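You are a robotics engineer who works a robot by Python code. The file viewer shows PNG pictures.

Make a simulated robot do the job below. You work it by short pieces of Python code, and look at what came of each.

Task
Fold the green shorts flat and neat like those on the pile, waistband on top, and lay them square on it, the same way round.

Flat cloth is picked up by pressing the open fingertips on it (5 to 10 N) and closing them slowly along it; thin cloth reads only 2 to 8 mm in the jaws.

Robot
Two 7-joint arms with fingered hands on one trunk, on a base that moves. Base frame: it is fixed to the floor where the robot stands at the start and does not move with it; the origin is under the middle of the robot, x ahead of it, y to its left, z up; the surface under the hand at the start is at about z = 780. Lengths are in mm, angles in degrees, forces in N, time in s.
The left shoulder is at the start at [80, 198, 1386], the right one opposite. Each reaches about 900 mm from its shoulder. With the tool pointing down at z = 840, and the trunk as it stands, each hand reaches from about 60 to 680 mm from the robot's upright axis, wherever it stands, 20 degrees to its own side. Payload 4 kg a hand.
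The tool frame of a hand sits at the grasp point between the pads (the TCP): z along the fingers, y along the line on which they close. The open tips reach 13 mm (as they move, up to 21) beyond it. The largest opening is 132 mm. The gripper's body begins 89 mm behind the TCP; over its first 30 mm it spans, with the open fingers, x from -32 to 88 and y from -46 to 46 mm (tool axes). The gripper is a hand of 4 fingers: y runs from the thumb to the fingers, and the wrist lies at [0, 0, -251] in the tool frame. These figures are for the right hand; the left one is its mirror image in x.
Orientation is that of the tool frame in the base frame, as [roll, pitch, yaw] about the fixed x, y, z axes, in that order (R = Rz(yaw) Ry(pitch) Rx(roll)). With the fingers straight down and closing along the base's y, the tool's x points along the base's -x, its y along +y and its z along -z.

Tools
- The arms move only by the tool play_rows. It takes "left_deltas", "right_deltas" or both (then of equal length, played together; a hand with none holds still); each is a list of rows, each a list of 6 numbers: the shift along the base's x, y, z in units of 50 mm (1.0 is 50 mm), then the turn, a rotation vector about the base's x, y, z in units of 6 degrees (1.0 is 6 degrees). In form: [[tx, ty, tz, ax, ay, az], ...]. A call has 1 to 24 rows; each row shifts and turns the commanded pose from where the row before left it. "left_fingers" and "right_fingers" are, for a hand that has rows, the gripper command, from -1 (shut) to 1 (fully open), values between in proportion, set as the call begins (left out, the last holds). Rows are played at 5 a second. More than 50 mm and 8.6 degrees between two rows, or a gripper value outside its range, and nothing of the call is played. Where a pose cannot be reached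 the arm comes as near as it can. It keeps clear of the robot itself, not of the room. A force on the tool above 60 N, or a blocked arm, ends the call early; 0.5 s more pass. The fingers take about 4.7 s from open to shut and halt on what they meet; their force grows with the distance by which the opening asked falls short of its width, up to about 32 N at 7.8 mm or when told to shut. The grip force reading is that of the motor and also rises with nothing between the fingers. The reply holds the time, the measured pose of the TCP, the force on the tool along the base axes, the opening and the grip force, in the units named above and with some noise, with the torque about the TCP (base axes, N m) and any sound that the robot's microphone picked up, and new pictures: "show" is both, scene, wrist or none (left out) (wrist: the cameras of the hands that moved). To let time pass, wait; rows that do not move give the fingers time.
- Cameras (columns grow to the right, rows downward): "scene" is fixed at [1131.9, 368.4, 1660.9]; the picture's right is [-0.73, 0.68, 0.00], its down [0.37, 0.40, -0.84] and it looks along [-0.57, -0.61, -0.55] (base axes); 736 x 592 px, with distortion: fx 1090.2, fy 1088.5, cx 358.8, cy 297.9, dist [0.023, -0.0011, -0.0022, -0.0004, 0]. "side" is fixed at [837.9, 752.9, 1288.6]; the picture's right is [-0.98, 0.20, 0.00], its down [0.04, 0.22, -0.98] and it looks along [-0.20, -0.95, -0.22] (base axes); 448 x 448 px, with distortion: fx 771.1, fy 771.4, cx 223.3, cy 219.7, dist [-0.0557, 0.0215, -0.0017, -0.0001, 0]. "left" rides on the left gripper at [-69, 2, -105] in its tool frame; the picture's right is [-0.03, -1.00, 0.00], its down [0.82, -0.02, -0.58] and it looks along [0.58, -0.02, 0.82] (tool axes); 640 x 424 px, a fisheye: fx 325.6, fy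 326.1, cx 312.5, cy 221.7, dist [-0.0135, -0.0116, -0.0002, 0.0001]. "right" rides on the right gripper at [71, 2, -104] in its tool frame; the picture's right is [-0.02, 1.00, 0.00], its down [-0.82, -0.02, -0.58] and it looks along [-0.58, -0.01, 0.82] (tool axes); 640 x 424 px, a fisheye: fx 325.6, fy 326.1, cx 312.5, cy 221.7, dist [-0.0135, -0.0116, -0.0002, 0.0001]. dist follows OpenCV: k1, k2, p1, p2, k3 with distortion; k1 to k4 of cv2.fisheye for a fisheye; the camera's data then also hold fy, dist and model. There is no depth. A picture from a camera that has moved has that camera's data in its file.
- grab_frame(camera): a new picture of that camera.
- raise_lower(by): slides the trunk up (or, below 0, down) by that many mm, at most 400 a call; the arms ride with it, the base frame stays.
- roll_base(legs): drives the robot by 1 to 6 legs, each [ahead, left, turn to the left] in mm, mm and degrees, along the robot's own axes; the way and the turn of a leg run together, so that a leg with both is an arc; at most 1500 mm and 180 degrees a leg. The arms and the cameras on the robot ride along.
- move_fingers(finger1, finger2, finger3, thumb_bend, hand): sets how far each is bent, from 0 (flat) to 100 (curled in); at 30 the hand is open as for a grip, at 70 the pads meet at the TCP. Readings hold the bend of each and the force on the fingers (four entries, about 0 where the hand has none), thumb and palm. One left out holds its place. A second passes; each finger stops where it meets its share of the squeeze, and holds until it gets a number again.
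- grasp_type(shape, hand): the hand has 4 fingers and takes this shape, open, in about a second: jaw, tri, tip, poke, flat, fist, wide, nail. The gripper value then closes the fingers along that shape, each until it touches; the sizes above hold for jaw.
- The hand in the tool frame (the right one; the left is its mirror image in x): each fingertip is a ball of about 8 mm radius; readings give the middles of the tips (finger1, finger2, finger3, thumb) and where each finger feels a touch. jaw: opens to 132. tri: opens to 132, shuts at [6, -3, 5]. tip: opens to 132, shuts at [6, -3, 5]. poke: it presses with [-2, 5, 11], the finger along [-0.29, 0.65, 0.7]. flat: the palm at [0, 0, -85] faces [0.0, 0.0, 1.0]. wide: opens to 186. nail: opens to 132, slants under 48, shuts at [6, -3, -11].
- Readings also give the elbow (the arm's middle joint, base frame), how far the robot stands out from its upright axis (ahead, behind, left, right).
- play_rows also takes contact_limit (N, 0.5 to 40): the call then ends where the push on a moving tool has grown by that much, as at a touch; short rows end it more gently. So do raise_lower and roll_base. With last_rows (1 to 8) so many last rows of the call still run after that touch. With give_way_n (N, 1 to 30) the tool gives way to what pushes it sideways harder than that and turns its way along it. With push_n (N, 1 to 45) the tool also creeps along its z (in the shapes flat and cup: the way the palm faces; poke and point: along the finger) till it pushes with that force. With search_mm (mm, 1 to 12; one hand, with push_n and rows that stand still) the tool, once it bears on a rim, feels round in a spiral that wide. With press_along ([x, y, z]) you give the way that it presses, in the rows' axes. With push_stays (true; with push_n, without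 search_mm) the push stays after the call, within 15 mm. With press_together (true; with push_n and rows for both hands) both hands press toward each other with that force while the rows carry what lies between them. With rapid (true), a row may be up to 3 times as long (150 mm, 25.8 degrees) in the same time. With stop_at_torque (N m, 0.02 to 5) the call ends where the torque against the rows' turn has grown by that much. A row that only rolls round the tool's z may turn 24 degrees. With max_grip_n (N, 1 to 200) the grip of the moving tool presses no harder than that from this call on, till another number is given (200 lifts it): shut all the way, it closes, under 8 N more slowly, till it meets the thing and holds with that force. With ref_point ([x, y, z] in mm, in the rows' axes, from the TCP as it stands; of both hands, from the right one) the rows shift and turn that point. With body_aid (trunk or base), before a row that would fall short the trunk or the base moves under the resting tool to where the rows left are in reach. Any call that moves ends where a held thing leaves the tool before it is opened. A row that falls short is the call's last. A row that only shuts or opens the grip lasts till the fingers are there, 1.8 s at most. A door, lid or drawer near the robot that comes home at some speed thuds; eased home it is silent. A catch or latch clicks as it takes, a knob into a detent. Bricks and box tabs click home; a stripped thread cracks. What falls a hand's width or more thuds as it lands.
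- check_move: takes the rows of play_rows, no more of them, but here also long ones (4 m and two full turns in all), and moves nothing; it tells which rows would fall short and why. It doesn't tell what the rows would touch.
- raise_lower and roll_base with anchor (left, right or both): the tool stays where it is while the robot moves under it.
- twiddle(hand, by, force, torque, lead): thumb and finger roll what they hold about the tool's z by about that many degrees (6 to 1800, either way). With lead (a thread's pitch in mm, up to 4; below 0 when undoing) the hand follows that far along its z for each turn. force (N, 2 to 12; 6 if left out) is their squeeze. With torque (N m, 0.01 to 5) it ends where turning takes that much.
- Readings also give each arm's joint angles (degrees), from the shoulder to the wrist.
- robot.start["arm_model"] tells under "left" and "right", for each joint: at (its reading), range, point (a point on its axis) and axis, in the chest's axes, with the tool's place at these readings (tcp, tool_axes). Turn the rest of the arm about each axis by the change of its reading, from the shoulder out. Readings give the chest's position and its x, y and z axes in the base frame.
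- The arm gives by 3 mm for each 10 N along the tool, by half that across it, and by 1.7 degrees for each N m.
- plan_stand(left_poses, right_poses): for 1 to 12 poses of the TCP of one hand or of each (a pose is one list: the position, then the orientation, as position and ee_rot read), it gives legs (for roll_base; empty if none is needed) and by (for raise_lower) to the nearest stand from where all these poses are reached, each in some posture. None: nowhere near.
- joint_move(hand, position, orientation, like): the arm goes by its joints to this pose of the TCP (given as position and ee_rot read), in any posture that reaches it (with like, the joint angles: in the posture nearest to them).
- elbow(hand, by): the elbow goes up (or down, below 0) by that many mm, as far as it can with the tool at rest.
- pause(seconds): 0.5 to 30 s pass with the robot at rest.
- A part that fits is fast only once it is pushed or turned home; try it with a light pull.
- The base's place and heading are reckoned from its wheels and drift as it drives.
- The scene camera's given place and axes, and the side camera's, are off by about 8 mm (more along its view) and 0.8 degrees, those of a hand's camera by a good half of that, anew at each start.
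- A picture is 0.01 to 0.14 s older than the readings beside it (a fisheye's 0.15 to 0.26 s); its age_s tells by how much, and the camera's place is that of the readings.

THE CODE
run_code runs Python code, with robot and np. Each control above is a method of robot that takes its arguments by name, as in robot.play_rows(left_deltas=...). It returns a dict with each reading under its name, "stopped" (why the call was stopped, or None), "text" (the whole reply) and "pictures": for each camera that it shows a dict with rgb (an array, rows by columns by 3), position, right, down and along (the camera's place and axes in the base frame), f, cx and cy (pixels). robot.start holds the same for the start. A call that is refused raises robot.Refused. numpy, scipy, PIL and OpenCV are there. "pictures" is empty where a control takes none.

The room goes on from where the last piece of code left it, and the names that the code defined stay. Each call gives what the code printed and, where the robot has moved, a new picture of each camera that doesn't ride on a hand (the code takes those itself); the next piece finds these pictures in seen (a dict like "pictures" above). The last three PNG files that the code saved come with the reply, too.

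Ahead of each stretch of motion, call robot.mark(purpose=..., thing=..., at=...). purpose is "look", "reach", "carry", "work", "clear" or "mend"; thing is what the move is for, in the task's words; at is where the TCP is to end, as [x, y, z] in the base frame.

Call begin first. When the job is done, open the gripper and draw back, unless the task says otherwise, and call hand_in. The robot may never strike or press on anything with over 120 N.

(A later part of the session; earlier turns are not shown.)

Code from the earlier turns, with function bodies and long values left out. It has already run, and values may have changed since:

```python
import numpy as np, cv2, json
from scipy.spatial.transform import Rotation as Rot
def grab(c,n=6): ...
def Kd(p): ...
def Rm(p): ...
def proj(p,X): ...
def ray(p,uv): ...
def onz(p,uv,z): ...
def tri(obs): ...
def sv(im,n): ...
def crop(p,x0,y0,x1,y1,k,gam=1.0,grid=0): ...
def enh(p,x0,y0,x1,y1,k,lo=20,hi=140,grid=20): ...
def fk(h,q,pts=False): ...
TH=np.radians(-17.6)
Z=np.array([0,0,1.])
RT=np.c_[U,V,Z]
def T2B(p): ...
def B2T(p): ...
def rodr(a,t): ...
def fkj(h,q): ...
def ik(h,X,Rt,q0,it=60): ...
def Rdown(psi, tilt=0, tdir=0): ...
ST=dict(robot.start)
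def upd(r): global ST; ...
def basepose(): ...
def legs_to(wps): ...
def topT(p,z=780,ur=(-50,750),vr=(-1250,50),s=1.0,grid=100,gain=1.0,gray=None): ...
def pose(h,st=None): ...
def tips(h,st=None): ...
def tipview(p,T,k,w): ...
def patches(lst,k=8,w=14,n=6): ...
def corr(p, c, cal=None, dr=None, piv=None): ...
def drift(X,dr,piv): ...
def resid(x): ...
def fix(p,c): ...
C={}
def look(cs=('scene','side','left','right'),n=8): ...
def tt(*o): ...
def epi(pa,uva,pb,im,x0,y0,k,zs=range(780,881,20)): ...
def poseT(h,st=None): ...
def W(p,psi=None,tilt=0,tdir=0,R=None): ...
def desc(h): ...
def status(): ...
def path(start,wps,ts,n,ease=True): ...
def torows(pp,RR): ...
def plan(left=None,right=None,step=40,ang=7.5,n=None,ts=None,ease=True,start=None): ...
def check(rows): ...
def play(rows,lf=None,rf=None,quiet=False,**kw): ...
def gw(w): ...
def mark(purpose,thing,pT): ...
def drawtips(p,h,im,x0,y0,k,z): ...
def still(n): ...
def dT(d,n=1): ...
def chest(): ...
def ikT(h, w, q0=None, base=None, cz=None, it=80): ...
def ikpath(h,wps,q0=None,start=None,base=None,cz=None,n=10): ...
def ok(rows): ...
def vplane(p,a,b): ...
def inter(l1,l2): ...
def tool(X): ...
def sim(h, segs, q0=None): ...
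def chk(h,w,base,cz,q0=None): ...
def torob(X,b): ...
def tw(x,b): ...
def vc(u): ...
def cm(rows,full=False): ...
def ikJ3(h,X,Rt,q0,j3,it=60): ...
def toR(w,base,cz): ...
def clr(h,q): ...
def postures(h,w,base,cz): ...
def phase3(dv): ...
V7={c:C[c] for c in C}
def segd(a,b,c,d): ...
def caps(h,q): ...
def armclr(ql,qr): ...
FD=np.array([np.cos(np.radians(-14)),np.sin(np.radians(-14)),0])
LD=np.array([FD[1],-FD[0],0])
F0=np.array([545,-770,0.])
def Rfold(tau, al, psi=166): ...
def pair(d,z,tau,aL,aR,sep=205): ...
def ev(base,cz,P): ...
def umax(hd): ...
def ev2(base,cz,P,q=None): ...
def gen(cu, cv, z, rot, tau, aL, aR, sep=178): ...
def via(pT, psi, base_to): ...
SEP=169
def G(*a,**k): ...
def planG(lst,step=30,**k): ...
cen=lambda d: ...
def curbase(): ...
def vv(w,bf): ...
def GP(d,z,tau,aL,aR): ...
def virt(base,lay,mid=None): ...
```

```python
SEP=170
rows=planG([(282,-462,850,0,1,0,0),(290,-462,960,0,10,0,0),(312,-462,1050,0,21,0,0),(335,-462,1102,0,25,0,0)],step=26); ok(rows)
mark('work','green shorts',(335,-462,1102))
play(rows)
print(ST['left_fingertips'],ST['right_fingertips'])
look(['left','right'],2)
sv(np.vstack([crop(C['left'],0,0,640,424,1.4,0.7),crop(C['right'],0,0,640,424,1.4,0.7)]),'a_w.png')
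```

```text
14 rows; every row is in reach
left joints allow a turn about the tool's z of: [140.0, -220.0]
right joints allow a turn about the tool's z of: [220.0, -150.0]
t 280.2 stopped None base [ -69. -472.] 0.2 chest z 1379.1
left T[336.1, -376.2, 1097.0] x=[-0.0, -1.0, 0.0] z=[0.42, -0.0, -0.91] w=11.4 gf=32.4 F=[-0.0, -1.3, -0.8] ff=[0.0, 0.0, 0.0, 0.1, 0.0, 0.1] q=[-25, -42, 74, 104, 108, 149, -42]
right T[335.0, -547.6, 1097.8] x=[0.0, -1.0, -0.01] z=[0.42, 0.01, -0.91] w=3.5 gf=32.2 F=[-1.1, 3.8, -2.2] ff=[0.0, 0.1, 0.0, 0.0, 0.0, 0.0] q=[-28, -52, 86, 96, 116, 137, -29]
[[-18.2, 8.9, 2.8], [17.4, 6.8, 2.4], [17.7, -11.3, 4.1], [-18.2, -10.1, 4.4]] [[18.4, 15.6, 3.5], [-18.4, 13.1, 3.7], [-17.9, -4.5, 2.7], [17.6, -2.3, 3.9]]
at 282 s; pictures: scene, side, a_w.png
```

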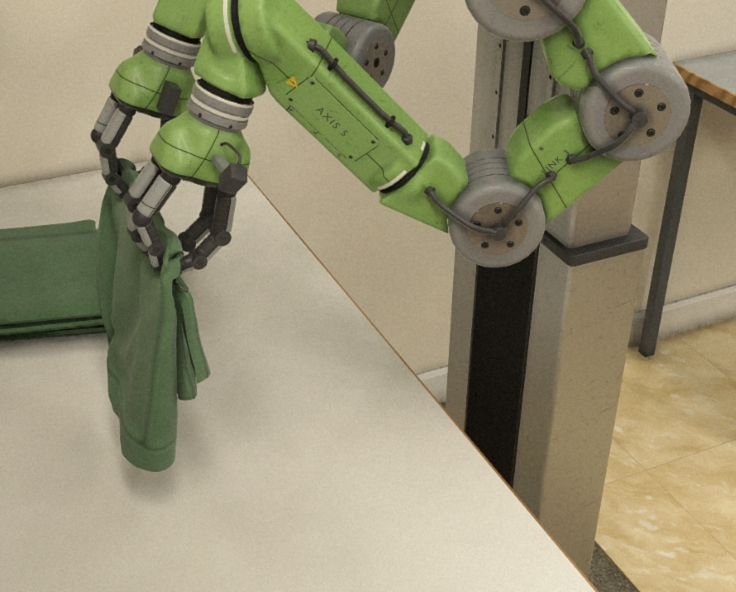

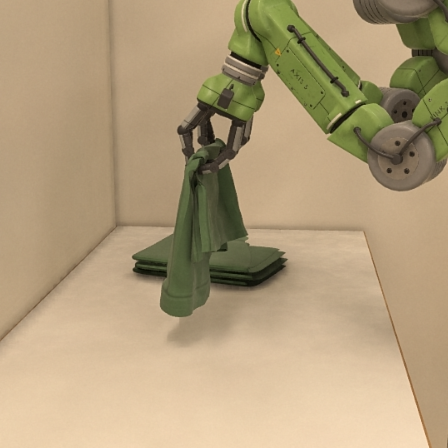

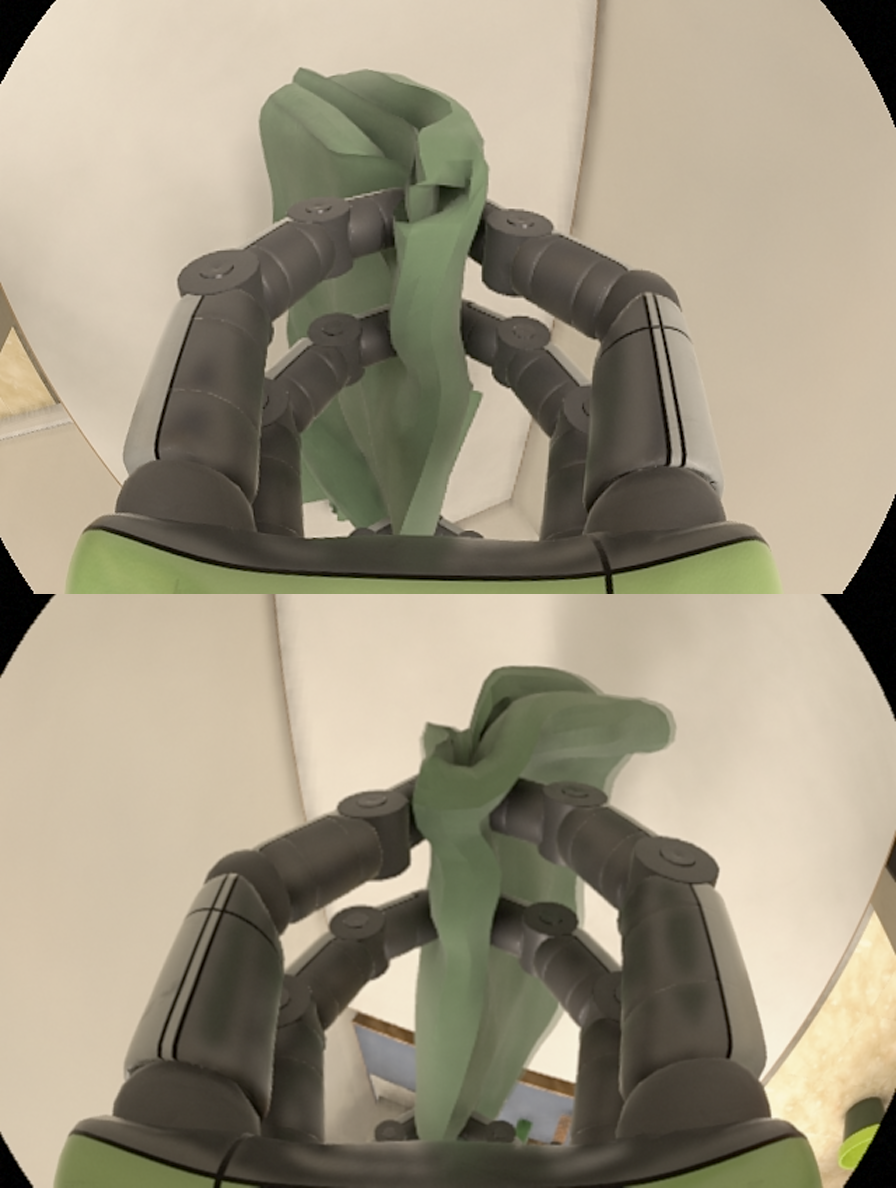

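```python
look(['scene','side'],2)
sv(np.hstack([enh(C['side'],140,130,270,330,5,30,150),enh(C['scene'],80,150,230,483,3,30,140)[:1000] if 0 else cv2.resize(enh(C['scene'],80,150,230,483,3,30,140),(450,1000))]),'a_s.png')
print('waist fold bottom',tt((C['side'],(177,317)),(C['scene'],(157,471))))
print('leg inner',tt((C['side'],(210,252)),(C['scene'],(187,399))))
print('leg outer',tt((C['side'],(246,236)),(C['scene'],(210,374))))
```

```text
waist fold bottom ([376.0, -355.0, 838.0], [2.0, 2.0])
leg inner ([329.0, -339.0, 949.0], [15.1, 15.1])
leg outer ([284.0, -365.0, 962.0], [28.6, 28.6])
at 283 s; pictures: a_s.png
```

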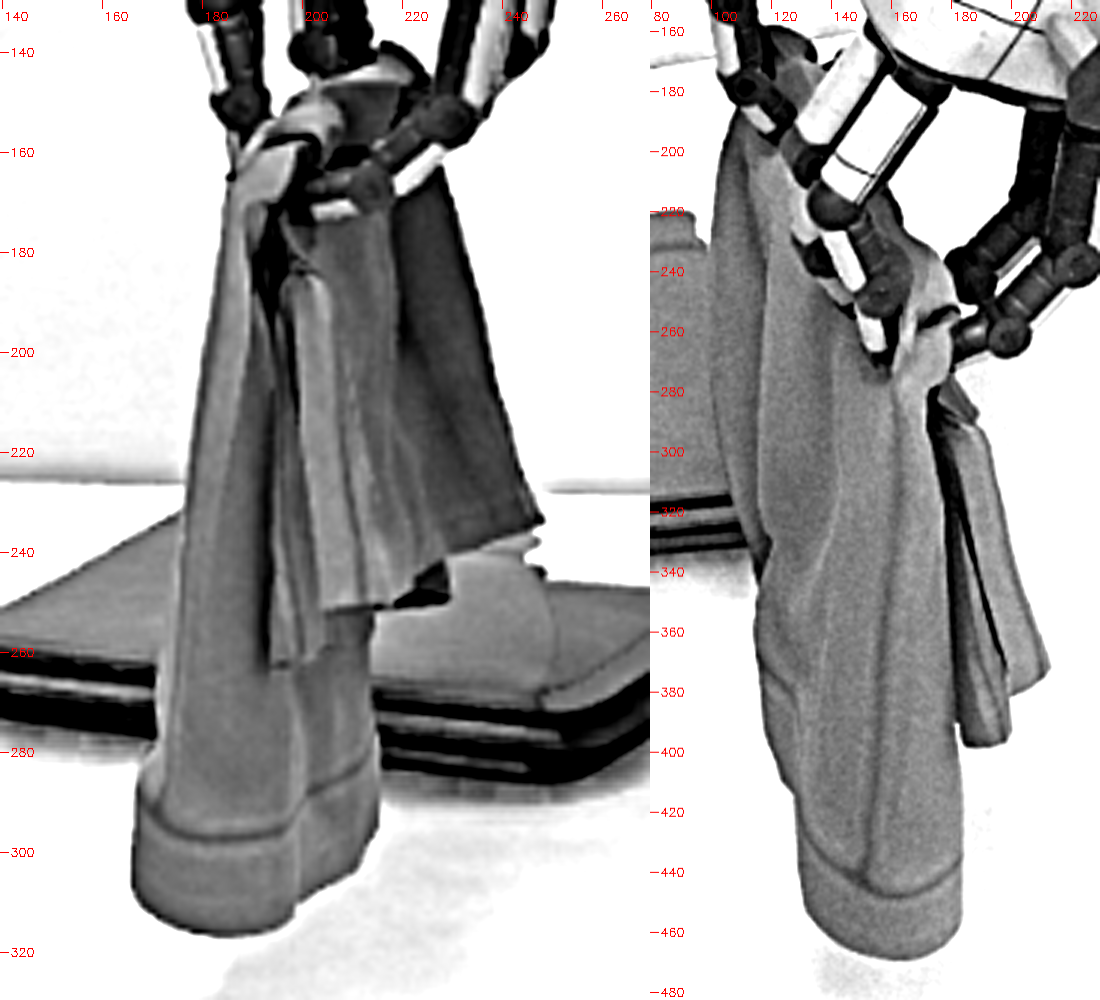

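```python
c=cen(250); mark('carry','green shorts',(c[0],c[1],1115))
upd(robot.raise_lower(by=22))
PL=(-55,-532,-35)
upd(robot.roll_base(legs=legs_to([PL]))); status()
pl,pr=poseT('left')[0],poseT('right')[0]; print((pl+pr)/2)
Ps=[G(335,-850,1120,-66,28,2,3),GP(235,1112,33,5,5)]
rows=plan(left=[p[0] for p in Ps],right=[p[1] for p in Ps],step=20,ang=4.5); print(len(rows['left']),cm(rows,True)[:500])
look(['left','right'],1)
sv(np.vstack([crop(C['left'],0,0,640,424,1.4,0.7),crop(C['right'],0,0,640,424,1.4,0.7)]),'a_w.png')
```

```text
t 286.2 stopped None base [ -59. -534.] -35.1 chest z 1399.4
left T[330.6, -689.3, 1119.3] x=[-0.58, -0.81, 0.0] z=[0.34, -0.24, -0.91] w=11.3 gf=32.0 F=[-0.3, -1.9, -1.0] ff=[0.0, 0.0, 0.0, 0.0, 0.0, 0.1] q=[-25, -43, 75, 104, 109, 148, -42]
right T[230.9, -827.9, 1119.1] x=[-0.58, -0.82, -0.0] z=[0.35, -0.24, -0.91] w=3.5 gf=32.0 F=[1.7, 2.9, -1.6] ff=[0.0, 0.0, 0.1, 0.1, 0.0, 0.0] q=[-29, -51, 85, 97, 115, 138, -30]
[ 280.77441477 -758.61241126 1119.2       ]
19 every row is in reach
left fingertips at the last pose, as now bent (base frame): [[562.0, -1079.0, 1106.0], [530.0, -1063.0, 1105.0], [522.0, -1077.0, 1113.0], [555.0, -1094.0, 1115.0]]
right fingertips at the last pose, as now bent (base frame): [[388.0, -969.0, 1099.0], [418.0, -987.0, 1104.0], [411.0, -1000.0, 1114.0], [380.0, -982.0, 1109.0]]
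at 288 s; pictures: scene, side, a_w.png
```

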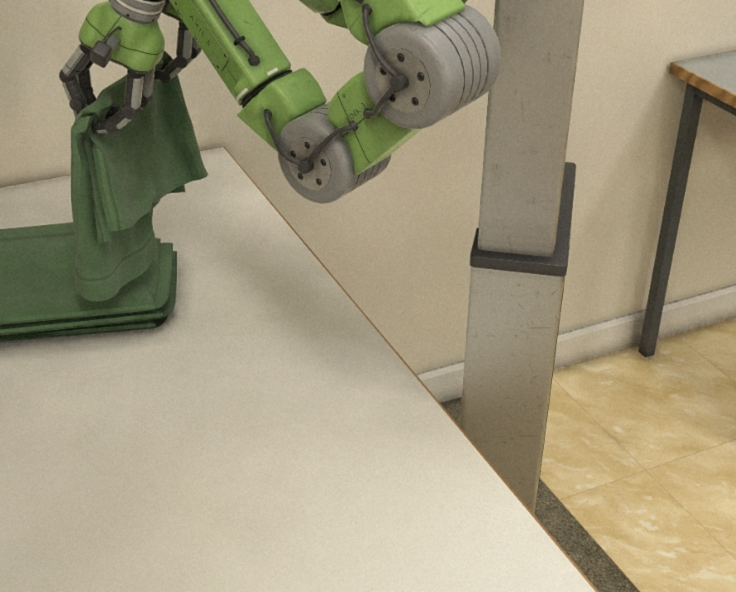

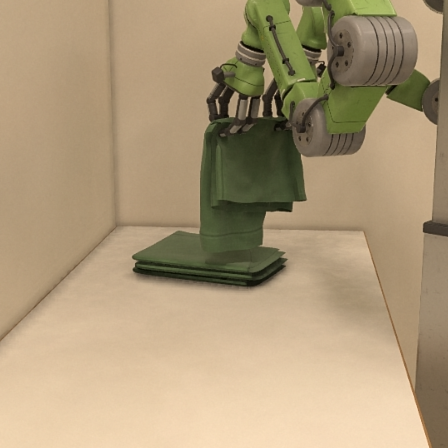

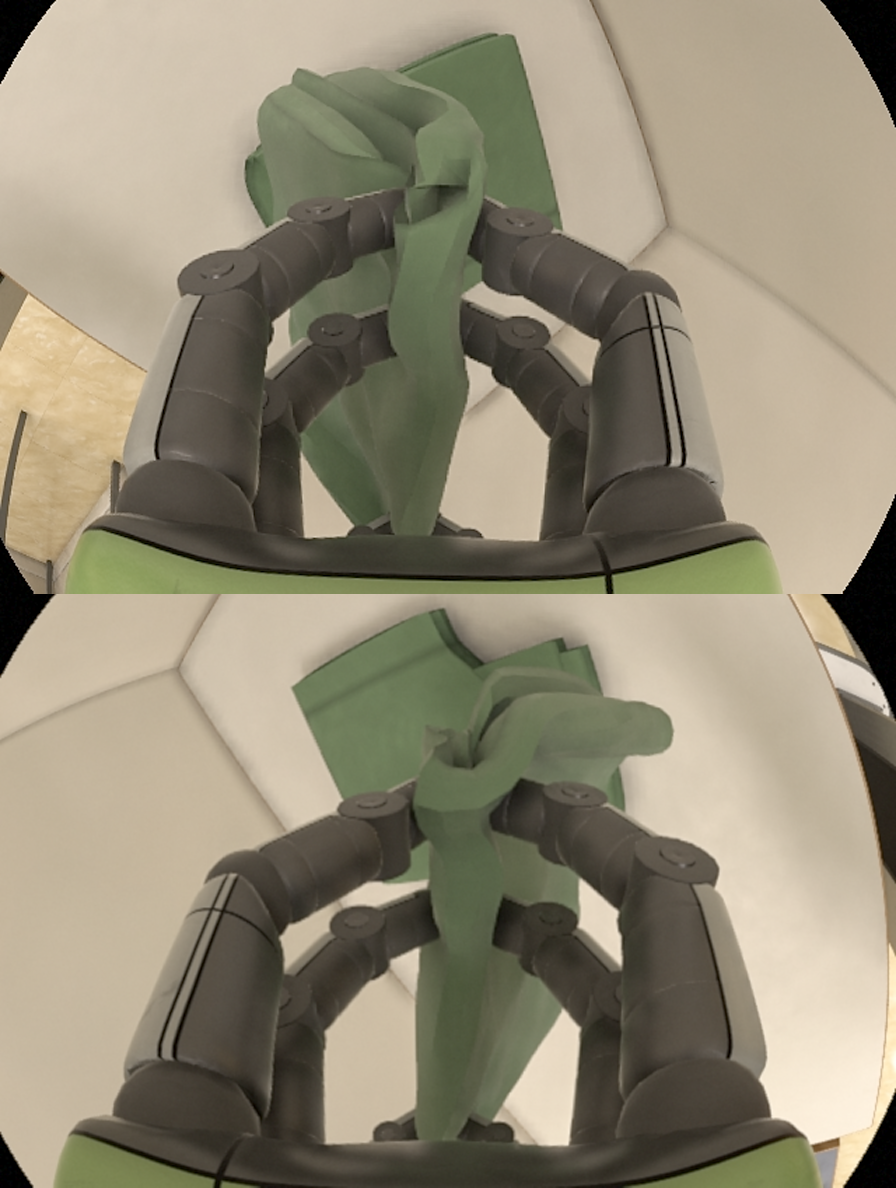

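```python
look(n=2); V9={c:C[c] for c in C}
a=topT(C['left'],820,(180,600),(-1080,-660),2.0,grid=50,gray=(30,170)); b=topT(C['right'],818,(180,600),(-1080,-660),2.0,grid=50,gray=(30,170))
sv(np.hstack([a,b]),'a_top.png')
sv(np.hstack([enh(C['left'],320,10,410,90,8,30,170),enh(C['right'],195,0,345,80,8,30,170)]),'a_r.png')
sv(enh(V7['side'],120,220,300,295,8,30,170),'a_s.png')
for h in ('left','right'):
    tp=tips(h); print(h,proj(C['side'],tp).round(0).tolist(),proj(C['scene'],tp).round(0).tolist())
```

```text
left [[221.0, 132.0], [233.0, 130.0], [226.0, 126.0], [215.0, 128.0]] [[98.0, 128.0], [108.0, 115.0], [94.0, 109.0], [84.0, 122.0]]
right [[288.0, 126.0], [276.0, 126.0], [271.0, 122.0], [281.0, 122.0]] [[162.0, 69.0], [151.0, 78.0], [140.0, 71.0], [150.0, 63.0]]
at 288 s; pictures: a_top.png, a_r.png, a_s.png
```

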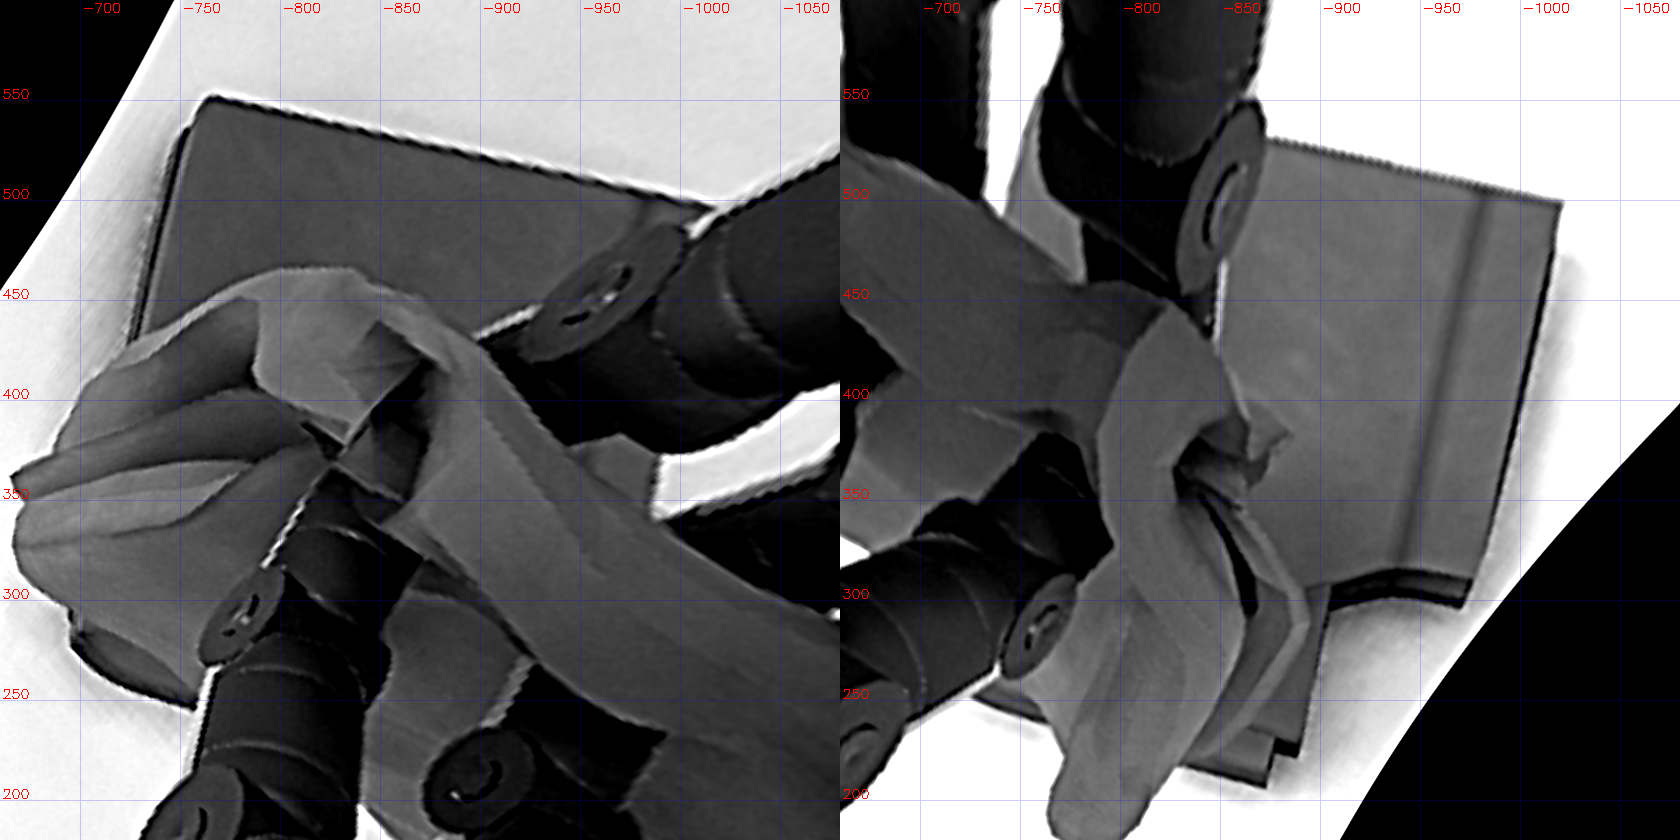

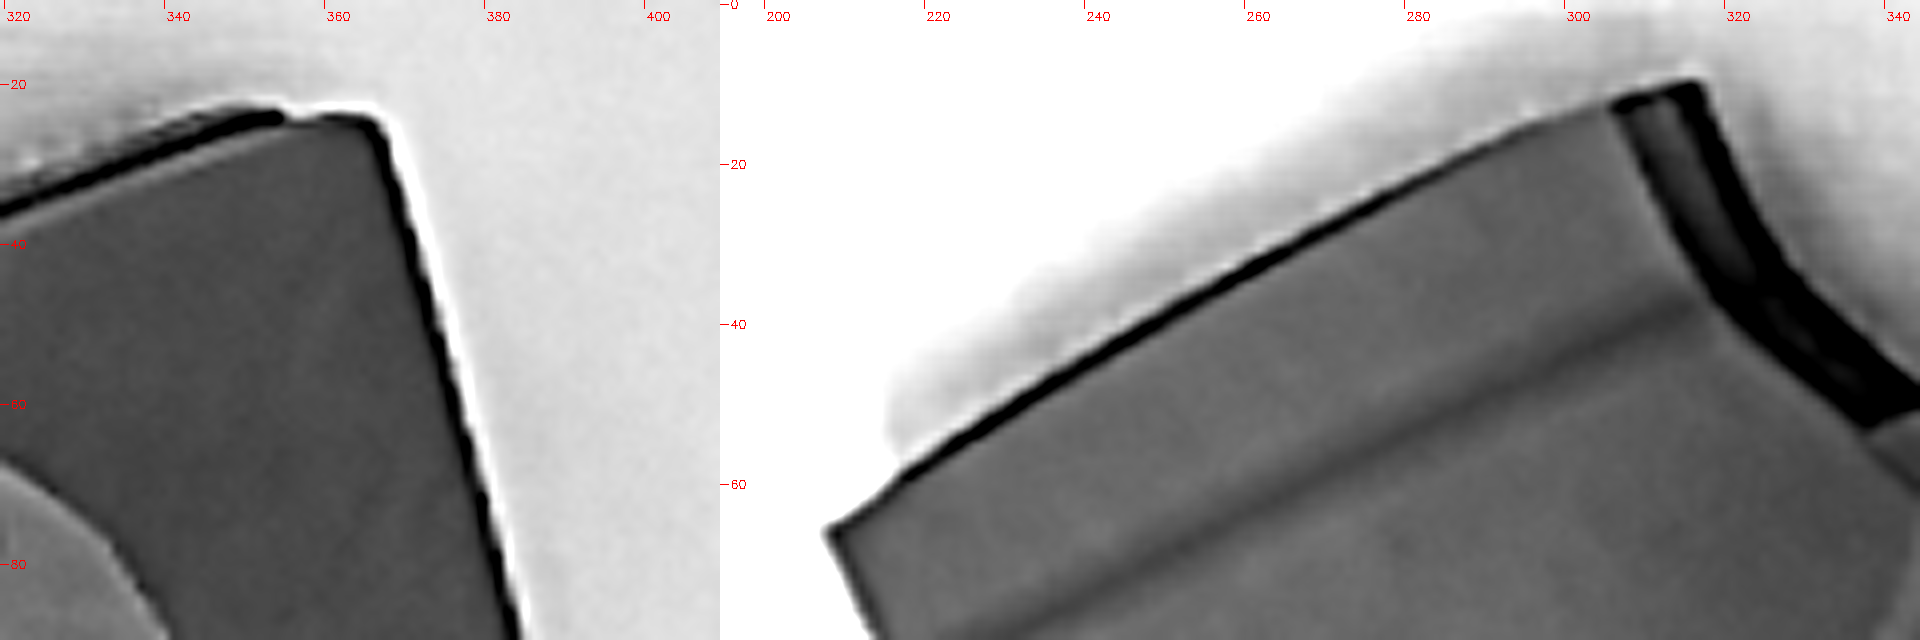

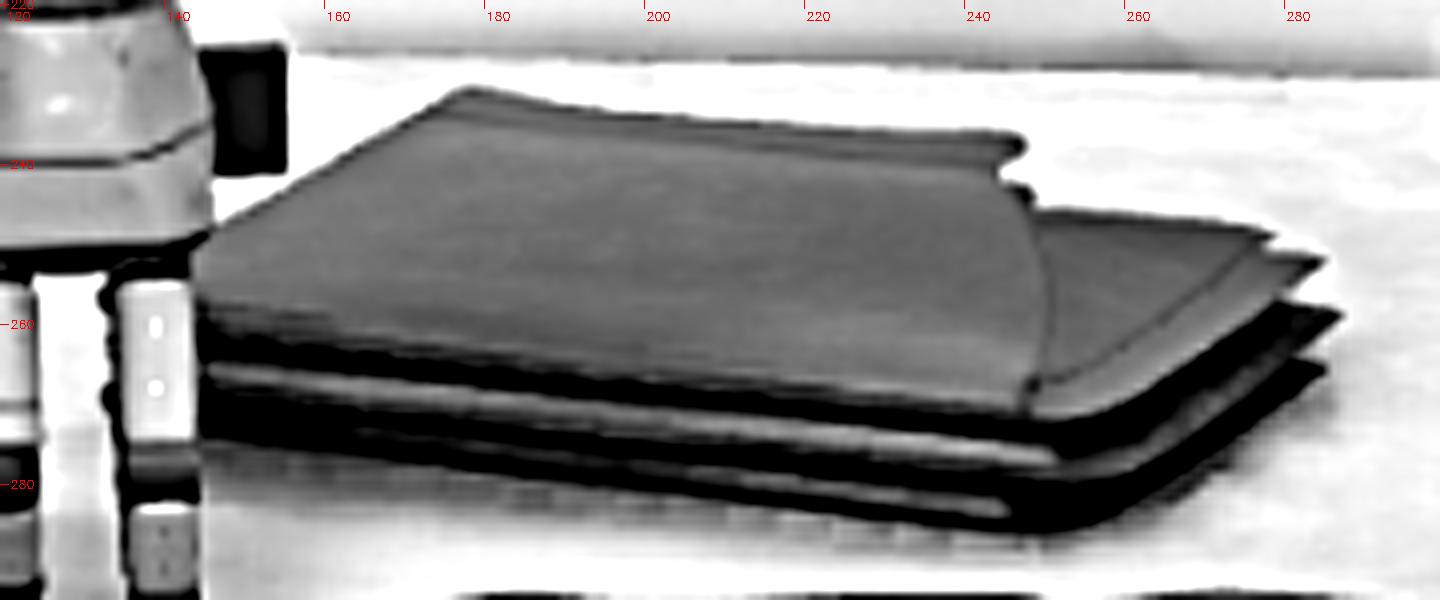

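```python
print('far waist',tt((C['right'],(208,66)),(V7['side'],(178,230.5))))
print('near waist',tt((C['right'],(306,13)),(V7['side'],(247,237))), tt((C['right'],(306,13)),(V7['scene'],(94,222))))
print('far fold',tt((C['left'],(365,25)),(C['side'],(133,257))))
print('hem top',tt((C['right'],(399,36)),(V7['side'],(278,249))))
sv(np.hstack([enh(C['side'],190,105,320,265,6,30,150),cv2.resize(enh(C['scene'],60,60,220,320,4,30,140),(590,960))]),'a_s.png')
```

```text
far waist ([489.0, -1017.0, 825.0], [2.6, 2.6])
near waist ([309.0, -974.0, 822.0], [0.2, 0.2]) ([309.0, -974.0, 823.0], [0.5, 0.5])
far fold ([546.0, -762.0, 824.0], [1.5, 1.5])
hem top ([228.0, -884.0, 818.0], [0.7, 0.7])
at 288 s; pictures: a_s.png
```

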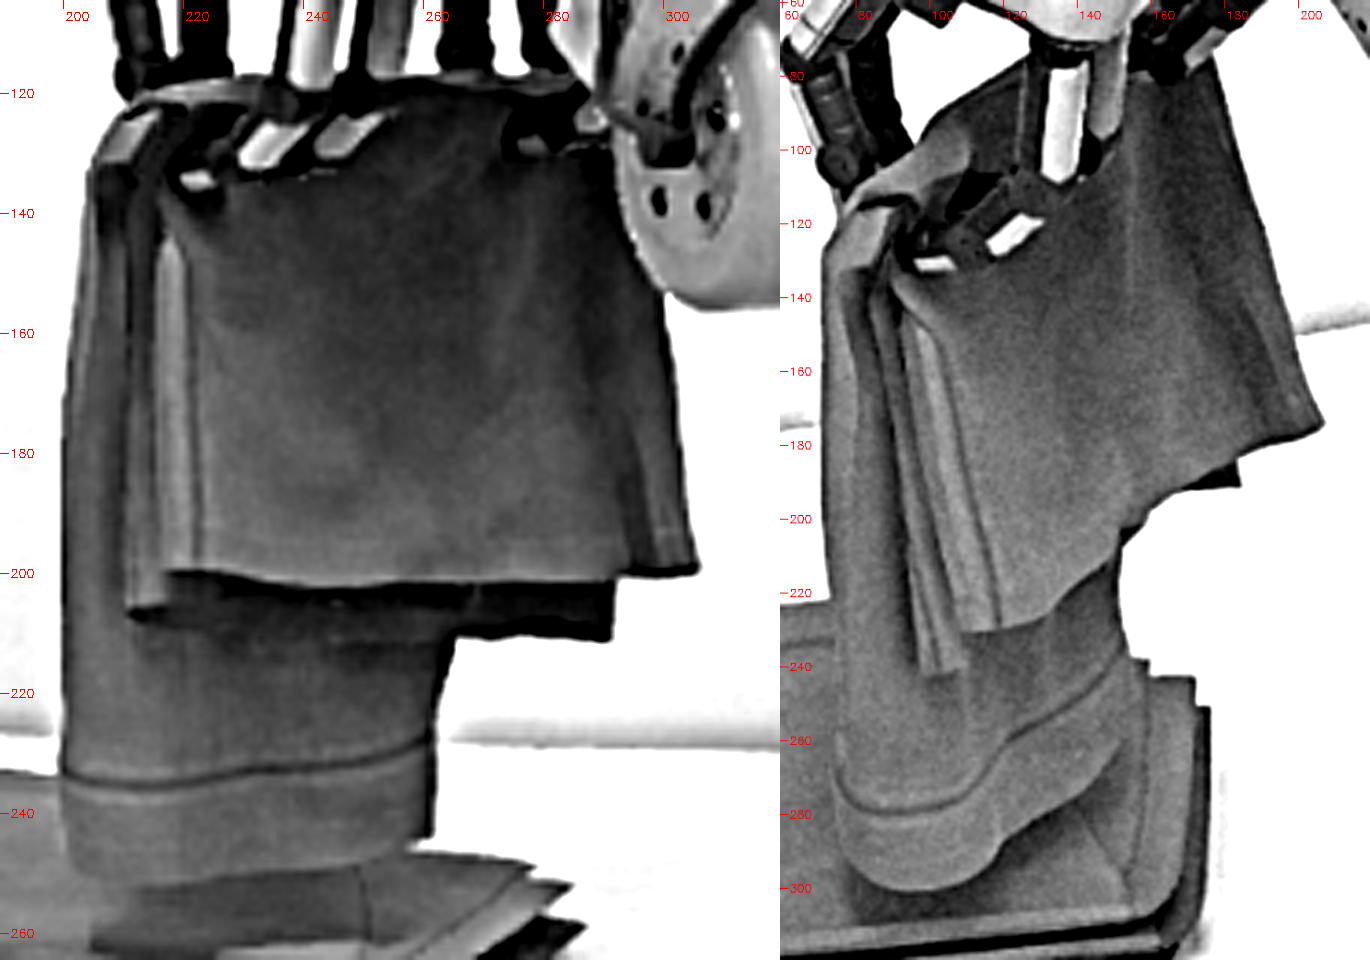

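```python
HD=-103.0
LD=np.array([np.cos(np.radians(HD)),np.sin(np.radians(HD)),0]); FD=np.array([-LD[1],LD[0],0]); F0=np.array([547,-759,0.])
OFF=44
cen=lambda d,o=None: F0+LD*d-FD*((OFF if o is None else o)+SEP/2)
def GP(d,z,tau,aL,aR,o=None,hd=None): 
    c=cen(d,o); return G(c[0],c[1],z,HD if hd is None else hd,tau,aL,aR)
def planP(Ps,**k): return plan(left=[p[0] for p in Ps],right=[p[1] for p in Ps],**k)
rows=planP([G(335,-852,1118,-66,28,2,3),GP(234,1106,33,5,5)],step=18,ang=4); ok(rows)
c=cen(234); mark('carry','green shorts',(c[0],c[1],1106))
play(rows)
look(n=1)
sv(np.vstack([crop(C['left'],0,0,640,424,1.4,0.7),crop(C['right'],0,0,640,424,1.4,0.7)]),'a_w.png')
sv(np.hstack([enh(C['side'],140,100,310,290,5,30,150),cv2.resize(enh(C['scene'],0,20,200,340,3,30,140),(594,950))]),'a_s.png')
```

```text
21 rows; every row is in reach
left joints allow a turn about the tool's z of: [90.0, -250.0]
right joints allow a turn about the tool's z of: [170.0, -200.0]
t 292.6 stopped None base [ -59. -534.] -35.1 chest z 1399.4
left T[451.5, -978.8, 1105.0] x=[-0.98, 0.18, -0.07] z=[-0.04, -0.54, -0.84] w=11.3 gf=32.2 F=[0.1, -0.1, -1.9] ff=[0.1, 0.0, 0.0, 0.1, 0.1, 0.0] q=[-17, 32, 28, 59, 165, 113, -81]
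right T[286.1, -940.6, 1105.3] x=[-0.98, 0.18, -0.08] z=[-0.04, -0.55, -0.84] w=3.5 gf=32.0 F=[2.0, 1.6, -1.8] ff=[0.0, 0.0, 0.0, 0.0, 0.1, 0.1] q=[-26, -15, 76, 61, 82, 150, 14]
at 295 s; pictures: scene, side, a_w.png, a_s.png
```

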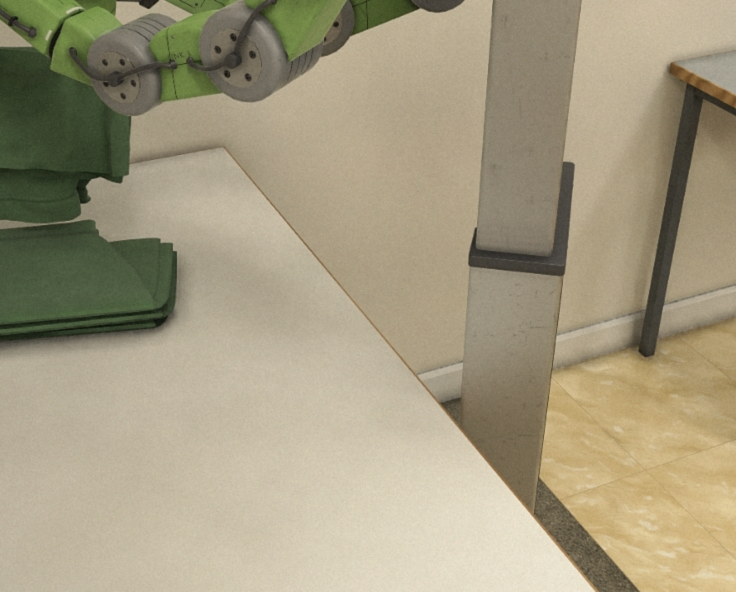

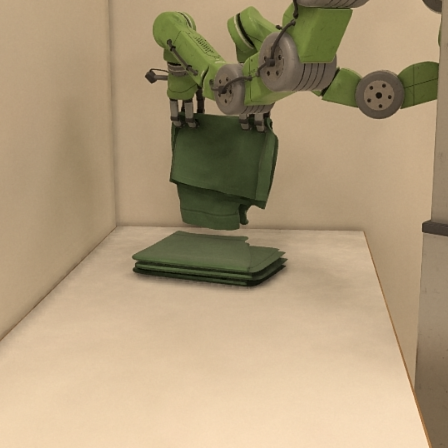

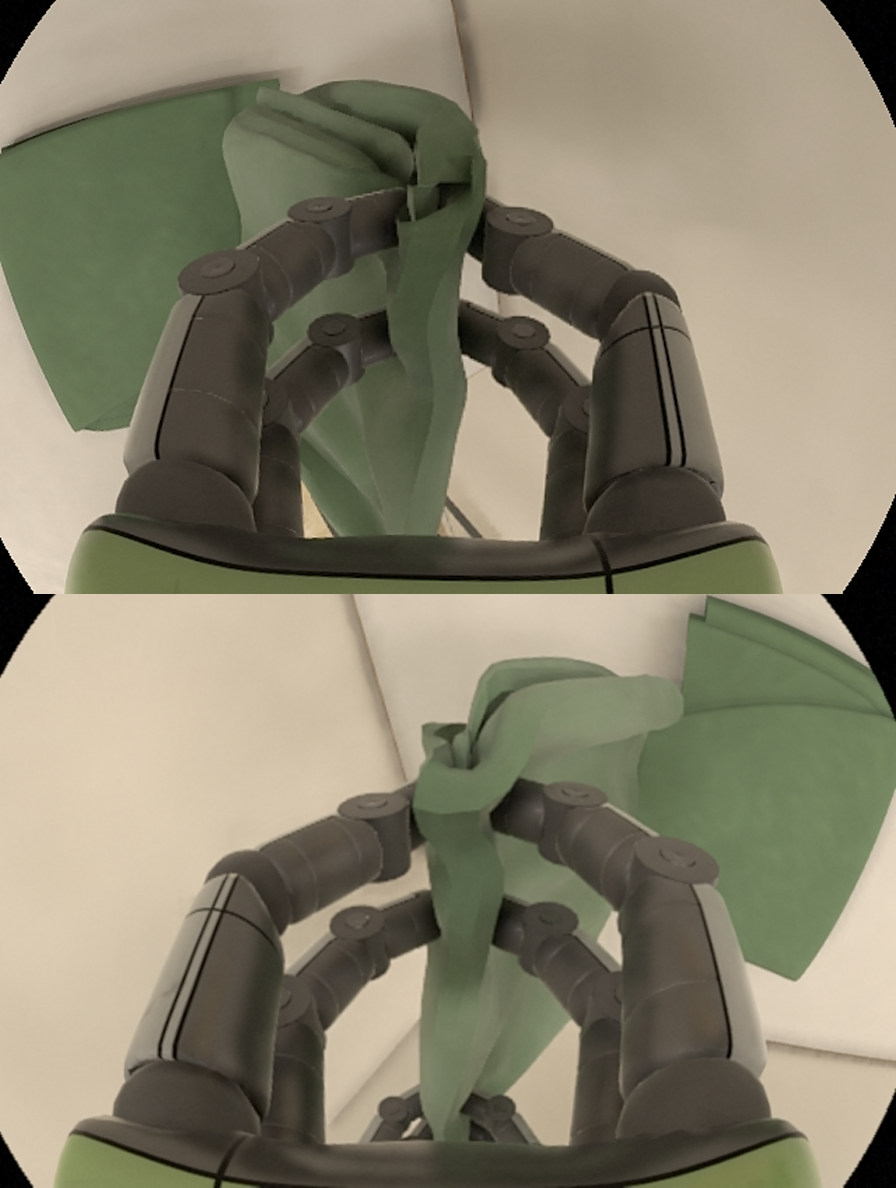

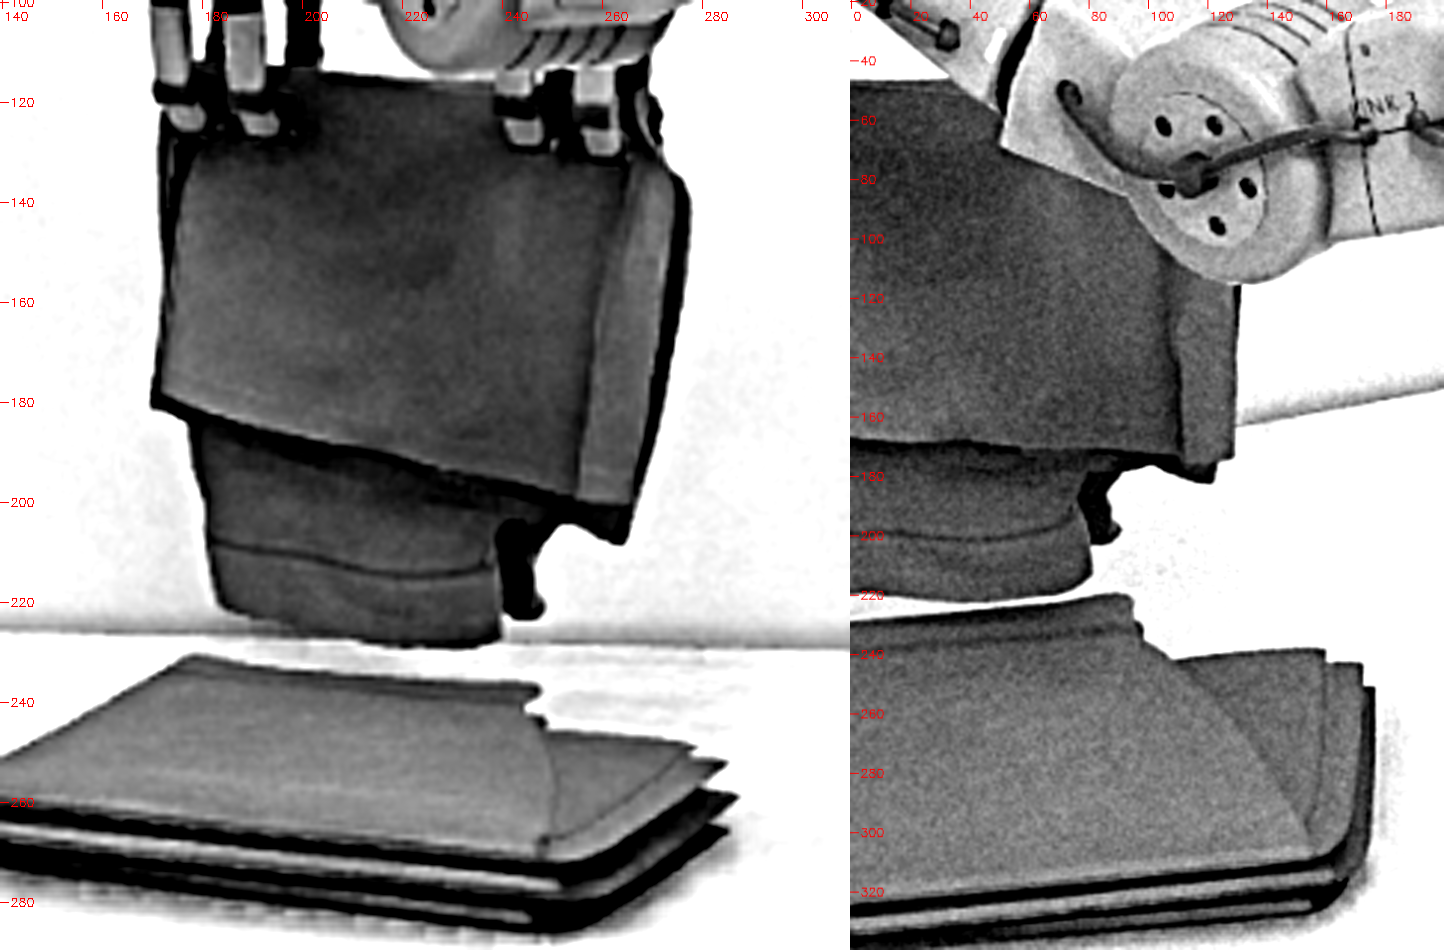

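```python
look(['scene','side'],3); 
sv(np.hstack([enh(C['side'],165,170,285,250,8,20,120,10),enh(C['scene'],0,160,140,240,8,20,120,10)]),'a_s.png')
def pd(X): X=np.array(X,float); return round(float((X-F0)@LD)),round(float(-(X-F0)@FD)),X[2]
for nm,a,b in [('bottom half near corner',(239,227),(81,213)),('top half corner',(248,222),(90,200)),('leg outer',(264,207),(121,181)),('leg outer2',(265,201),(128,173)),('pile near waist',(247,237),(94,222))]:
    X,e=tt((C['side'],a),(C['scene'],b)); print(nm,X,e,pd(X))
print(pd(poseT('left')[0]),pd(poseT('right')[0]))
```

```text
bottom half near corner [328.0, -961.0, 850.0] [1.0, 1.0] (246, 168, np.float64(850.0))
top half corner [308.0, -983.0, 857.0] [1.0, 1.0] (272, 182, np.float64(857.0))
leg outer [267.0, -930.0, 907.0] [1.2, 1.2] (230, 234, np.float64(907.0))
leg outer2 [261.0, -906.0, 928.0] [1.7, 1.7] (208, 246, np.float64(928.0))
pile near waist [309.0, -974.0, 822.0] [0.8, 0.8] (263, 184, np.float64(822.0))
(236, 44, np.float64(1105.0)) (236, 213, np.float64(1105.3))
at 295 s; pictures: none, as the robot has not moved
```

```python
def lay(t0=42,tE=18,aE=17):
    A=[(262,1096,t0-3,6,5),(274,1080,t0,6,5),(272,1050,t0,6,5),(250,1032,t0-3,5,5),(212,1014,35,4,5)]
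    B=[(178,990,31,3,6),(133,954,27,2,9),(85,912,22,1,13),(42,879,tE+1,0,aE-1),(18,864,tE,0,aE)]
    return A,B
for t0 in (38,42,46):
  for tE,aE in [(18,17),(12,14)]:
    A,B=lay(t0,tE,aE); Ps=[GP(*a) for a in A+B]
    print(t0,tE,aE,cm(planP(Ps,step=22)))
```

```text
38 18 17 left hand would fall short: row 2, 3, 4, 5 (row 2: joint 5 at its end (1 is at the shoulder); short by 10.0 mm and 1.0 degrees; another posture of the arm reaches the las
38 12 14 left hand would fall short: row 2, 3, 4, 5 (row 2: joint 5 at its end (1 is at the shoulder); short by 10.0 mm and 1.0 degrees; another posture of the arm reaches the las
42 18 17 left hand would fall short: row 1, 2, 3, 4, 5 (row 1: joint 5 at its end (1 is at the shoulder); short by 7.0 mm and 1.0 degrees; another posture of the arm reaches the l
42 12 14 left hand would fall short: row 1, 2, 3, 4, 5 (row 1: joint 5 at its end (1 is at the shoulder); short by 7.0 mm and 1.0 degrees; another posture of the arm reaches the l
46 18 17 left hand would fall short: row 1, 2, 3, 4, 5 (row 1: joint 5 at its end (1 is at the shoulder); short by 8.0 mm and 3.0 degrees; another posture of the arm reaches the l
46 12 14 left hand would fall short: row 1, 2, 3, 4, 5 (row 1: joint 5 at its end (1 is at the shoulder); short by 8.0 mm and 3.0 degrees; another posture of the arm reaches the l
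at 295 s; pictures: scene, side
```

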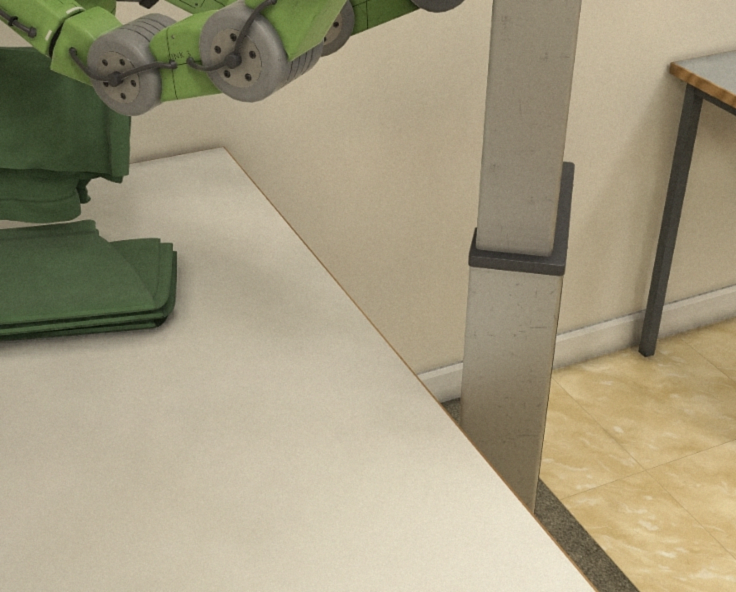

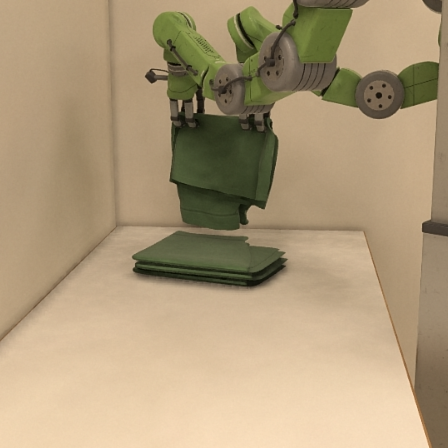

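```python
def lay(t0=36,aL=12,tE=18,aE=17):
    A=[(260,1097,t0-1,aL-2,6),(273,1081,t0,aL,6),(271,1050,t0,aL-1,6),(250,1032,t0-2,aL-3,6),(212,1014,32,5,5)]
    B=[(178,990,30,3,6),(133,954,27,2,9),(85,912,22,1,13),(42,879,tE+1,0,aE-1),(18,864,tE,0,aE)]
    return A,B
for t0,aL in [(34,10),(34,13),(38,11),(38,14),(30,14)]:
    A,B=lay(t0,aL); Ps=[GP(*a) for a in A+B]
    print(t0,aL,cm(planP(Ps,step=22)))
```

```text
34 10 left hand would fall short: row 4, 5, 8 (row 4: joint 5 at its end (1 is at the shoulder); short by 10.0 mm and 0.0 degrees; another posture of the arm reaches the last p
34 13 left hand would fall short: row 6, 8, 9 (row 6: joint 3, 5 at its end (1 is at the shoulder); short by 19.0 mm and 2.0 degrees; another posture of the arm reaches the las
38 11 left hand would fall short: row 2, 3, 4, 5 (row 2: joint 5 at its end (1 is at the shoulder); short by 12.0 mm and 3.0 degrees; another posture of the arm reaches the las
38 14 left hand would fall short: row 2, 3, 4, 5 (row 2: joint 5 at its end (1 is at the shoulder); short by 4.0 mm and 1.0 degrees; another posture of the arm reaches the last
30 14 left hand would fall short: row 8, 9 (row 8: joint 5 at its end (1 is at the shoulder); short by 14.0 mm and 2.0 degrees; another posture of the arm reaches the last pose
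at 295 s; pictures: scene, side
```

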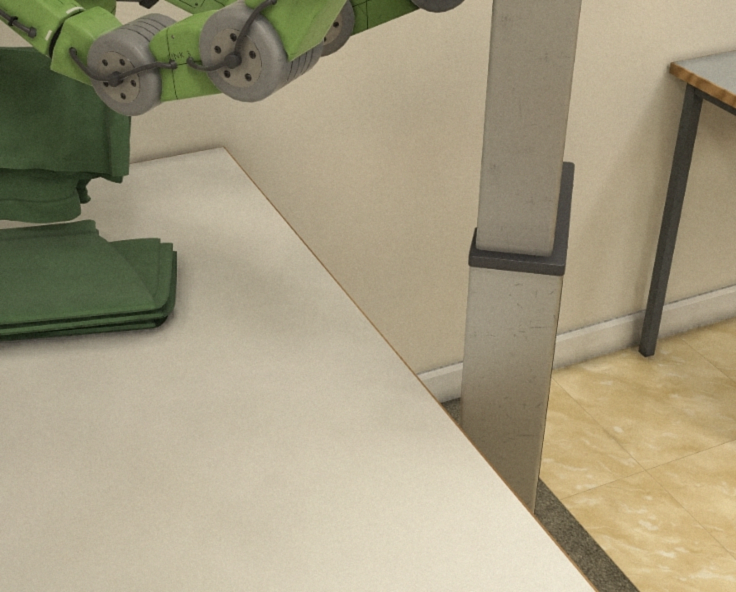

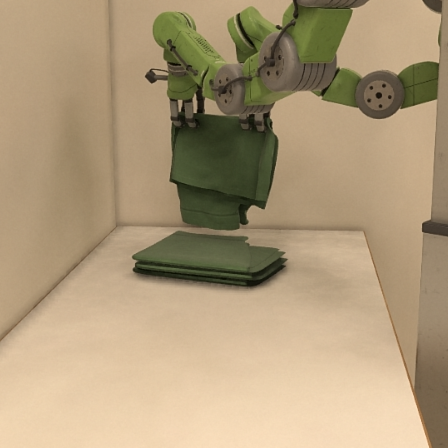

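```python
b=curbase()
for cz,pts in [(1399,[(273,1105),(273,1081),(271,1050),(250,1032),(212,1014),(178,990),(133,954),(85,912),(18,864)]),(1344,[(271,1050),(250,1032),(212,1014),(178,990),(133,954),(85,912),(18,864)])]:
  for d,z in pts:
    out=[]
    for tau in (12,20,26,32):
        for aL in range(-4,24,2):
            P=GP(d,z,tau,aL,aL); q,e,a=ikT('left',P[0],None,b,cz,40)
            if e+5*a<1.5: out.append((tau,aL)); break
    print(cz,d,z,out)
```

```text
1399 273 1105 [(12, 0), (20, -4), (26, 0), (32, 8)]
1399 273 1081 [(12, 0), (20, -4), (26, 2), (32, 10)]
1399 271 1050 [(12, 0), (20, 0), (26, 6), (32, 14)]
1399 250 1032 [(12, -2), (20, -2), (26, 6), (32, 16)]
1399 212 1014 [(12, -4), (20, -4), (26, 4), (32, 18)]
1399 178 990 [(12, -4), (20, -4), (26, 6), (32, 22)]
1399 133 954 [(12, -4), (20, -4), (26, 14)]
1399 85 912 [(12, -4), (20, -4)]
1399 18 864 [(12, -4)]
1344 271 1050 [(12, -2), (20, -4), (26, -2), (32, 8)]
1344 250 1032 [(12, -4), (20, -4), (26, -2), (32, 8)]
1344 212 1014 [(12, -4), (20, -4), (26, -4), (32, 8)]
1344 178 990 [(12, -4), (20, -4), (26, -4), (32, 12)]
1344 133 954 [(12, -4), (20, -4), (26, -4), (32, 20)]
1344 85 912 [(12, -4), (20, -4), (26, 0)]
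1344 18 864 [(12, -4), (20, -4)]
at 295 s; pictures: none, as the robot has not moved
```

```python
A=[(262,1099,26,3,3),(276,1083,21,2,3),(273,1050,20,2,3),(250,1032,20,1,3),(212,1014,20,0,4)]
B=[(178,990,20,0,6),(133,954,19,0,9),(85,912,17,0,13),(42,879,15,0,15),(18,864,13,0,16)]
print(cm(planP([GP(*a) for a in A+B],step=22)))
rows=planP([GP(*a) for a in A],step=11,ang=3); ok(rows)
c=cen(18); mark('carry','green shorts',(c[0],c[1],864))
play(rows)
look(n=2)
sv(np.vstack([crop(C['left'],0,0,640,424,1.4,0.7),crop(C['right'],0,0,640,424,1.4,0.7)]),'a_w.png')
sv(np.hstack([enh(C['side'],130,130,310,295,5,20,140),cv2.resize(enh(C['scene'],0,90,200,345,3,20,140),(647,825))]),'a_s.png')
```

```text
every row is in reach
16 rows; every row is in reach
left joints allow a turn about the tool's z of: [80.0, -250.0]
right joints allow a turn about the tool's z of: [160.0, -210.0]
t 299.0 stopped None base [ -59. -534.] -35.1 chest z 1399.4
left T[455.8, -955.0, 1015.0] x=[-0.97, 0.23, 0.0] z=[-0.08, -0.33, -0.94] w=11.2 gf=32.5 F=[0.2, -0.4, 0.1] ff=[0.1, 0.0, 0.0, 0.0, 0.1, 0.0] q=[-17, 41, 14, 51, 158, 113, -86]
right T[289.7, -916.0, 1015.1] x=[-0.98, 0.2, -0.06] z=[-0.01, -0.35, -0.94] w=3.5 gf=32.3 F=[3.6, -0.3, -0.6] ff=[0.0, 0.1, 0.0, 0.0, 0.1, 0.0] q=[-23, -12, 58, 70, 100, 145, 23]
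at 300 s; pictures: scene, side, a_w.png, a_s.png
```

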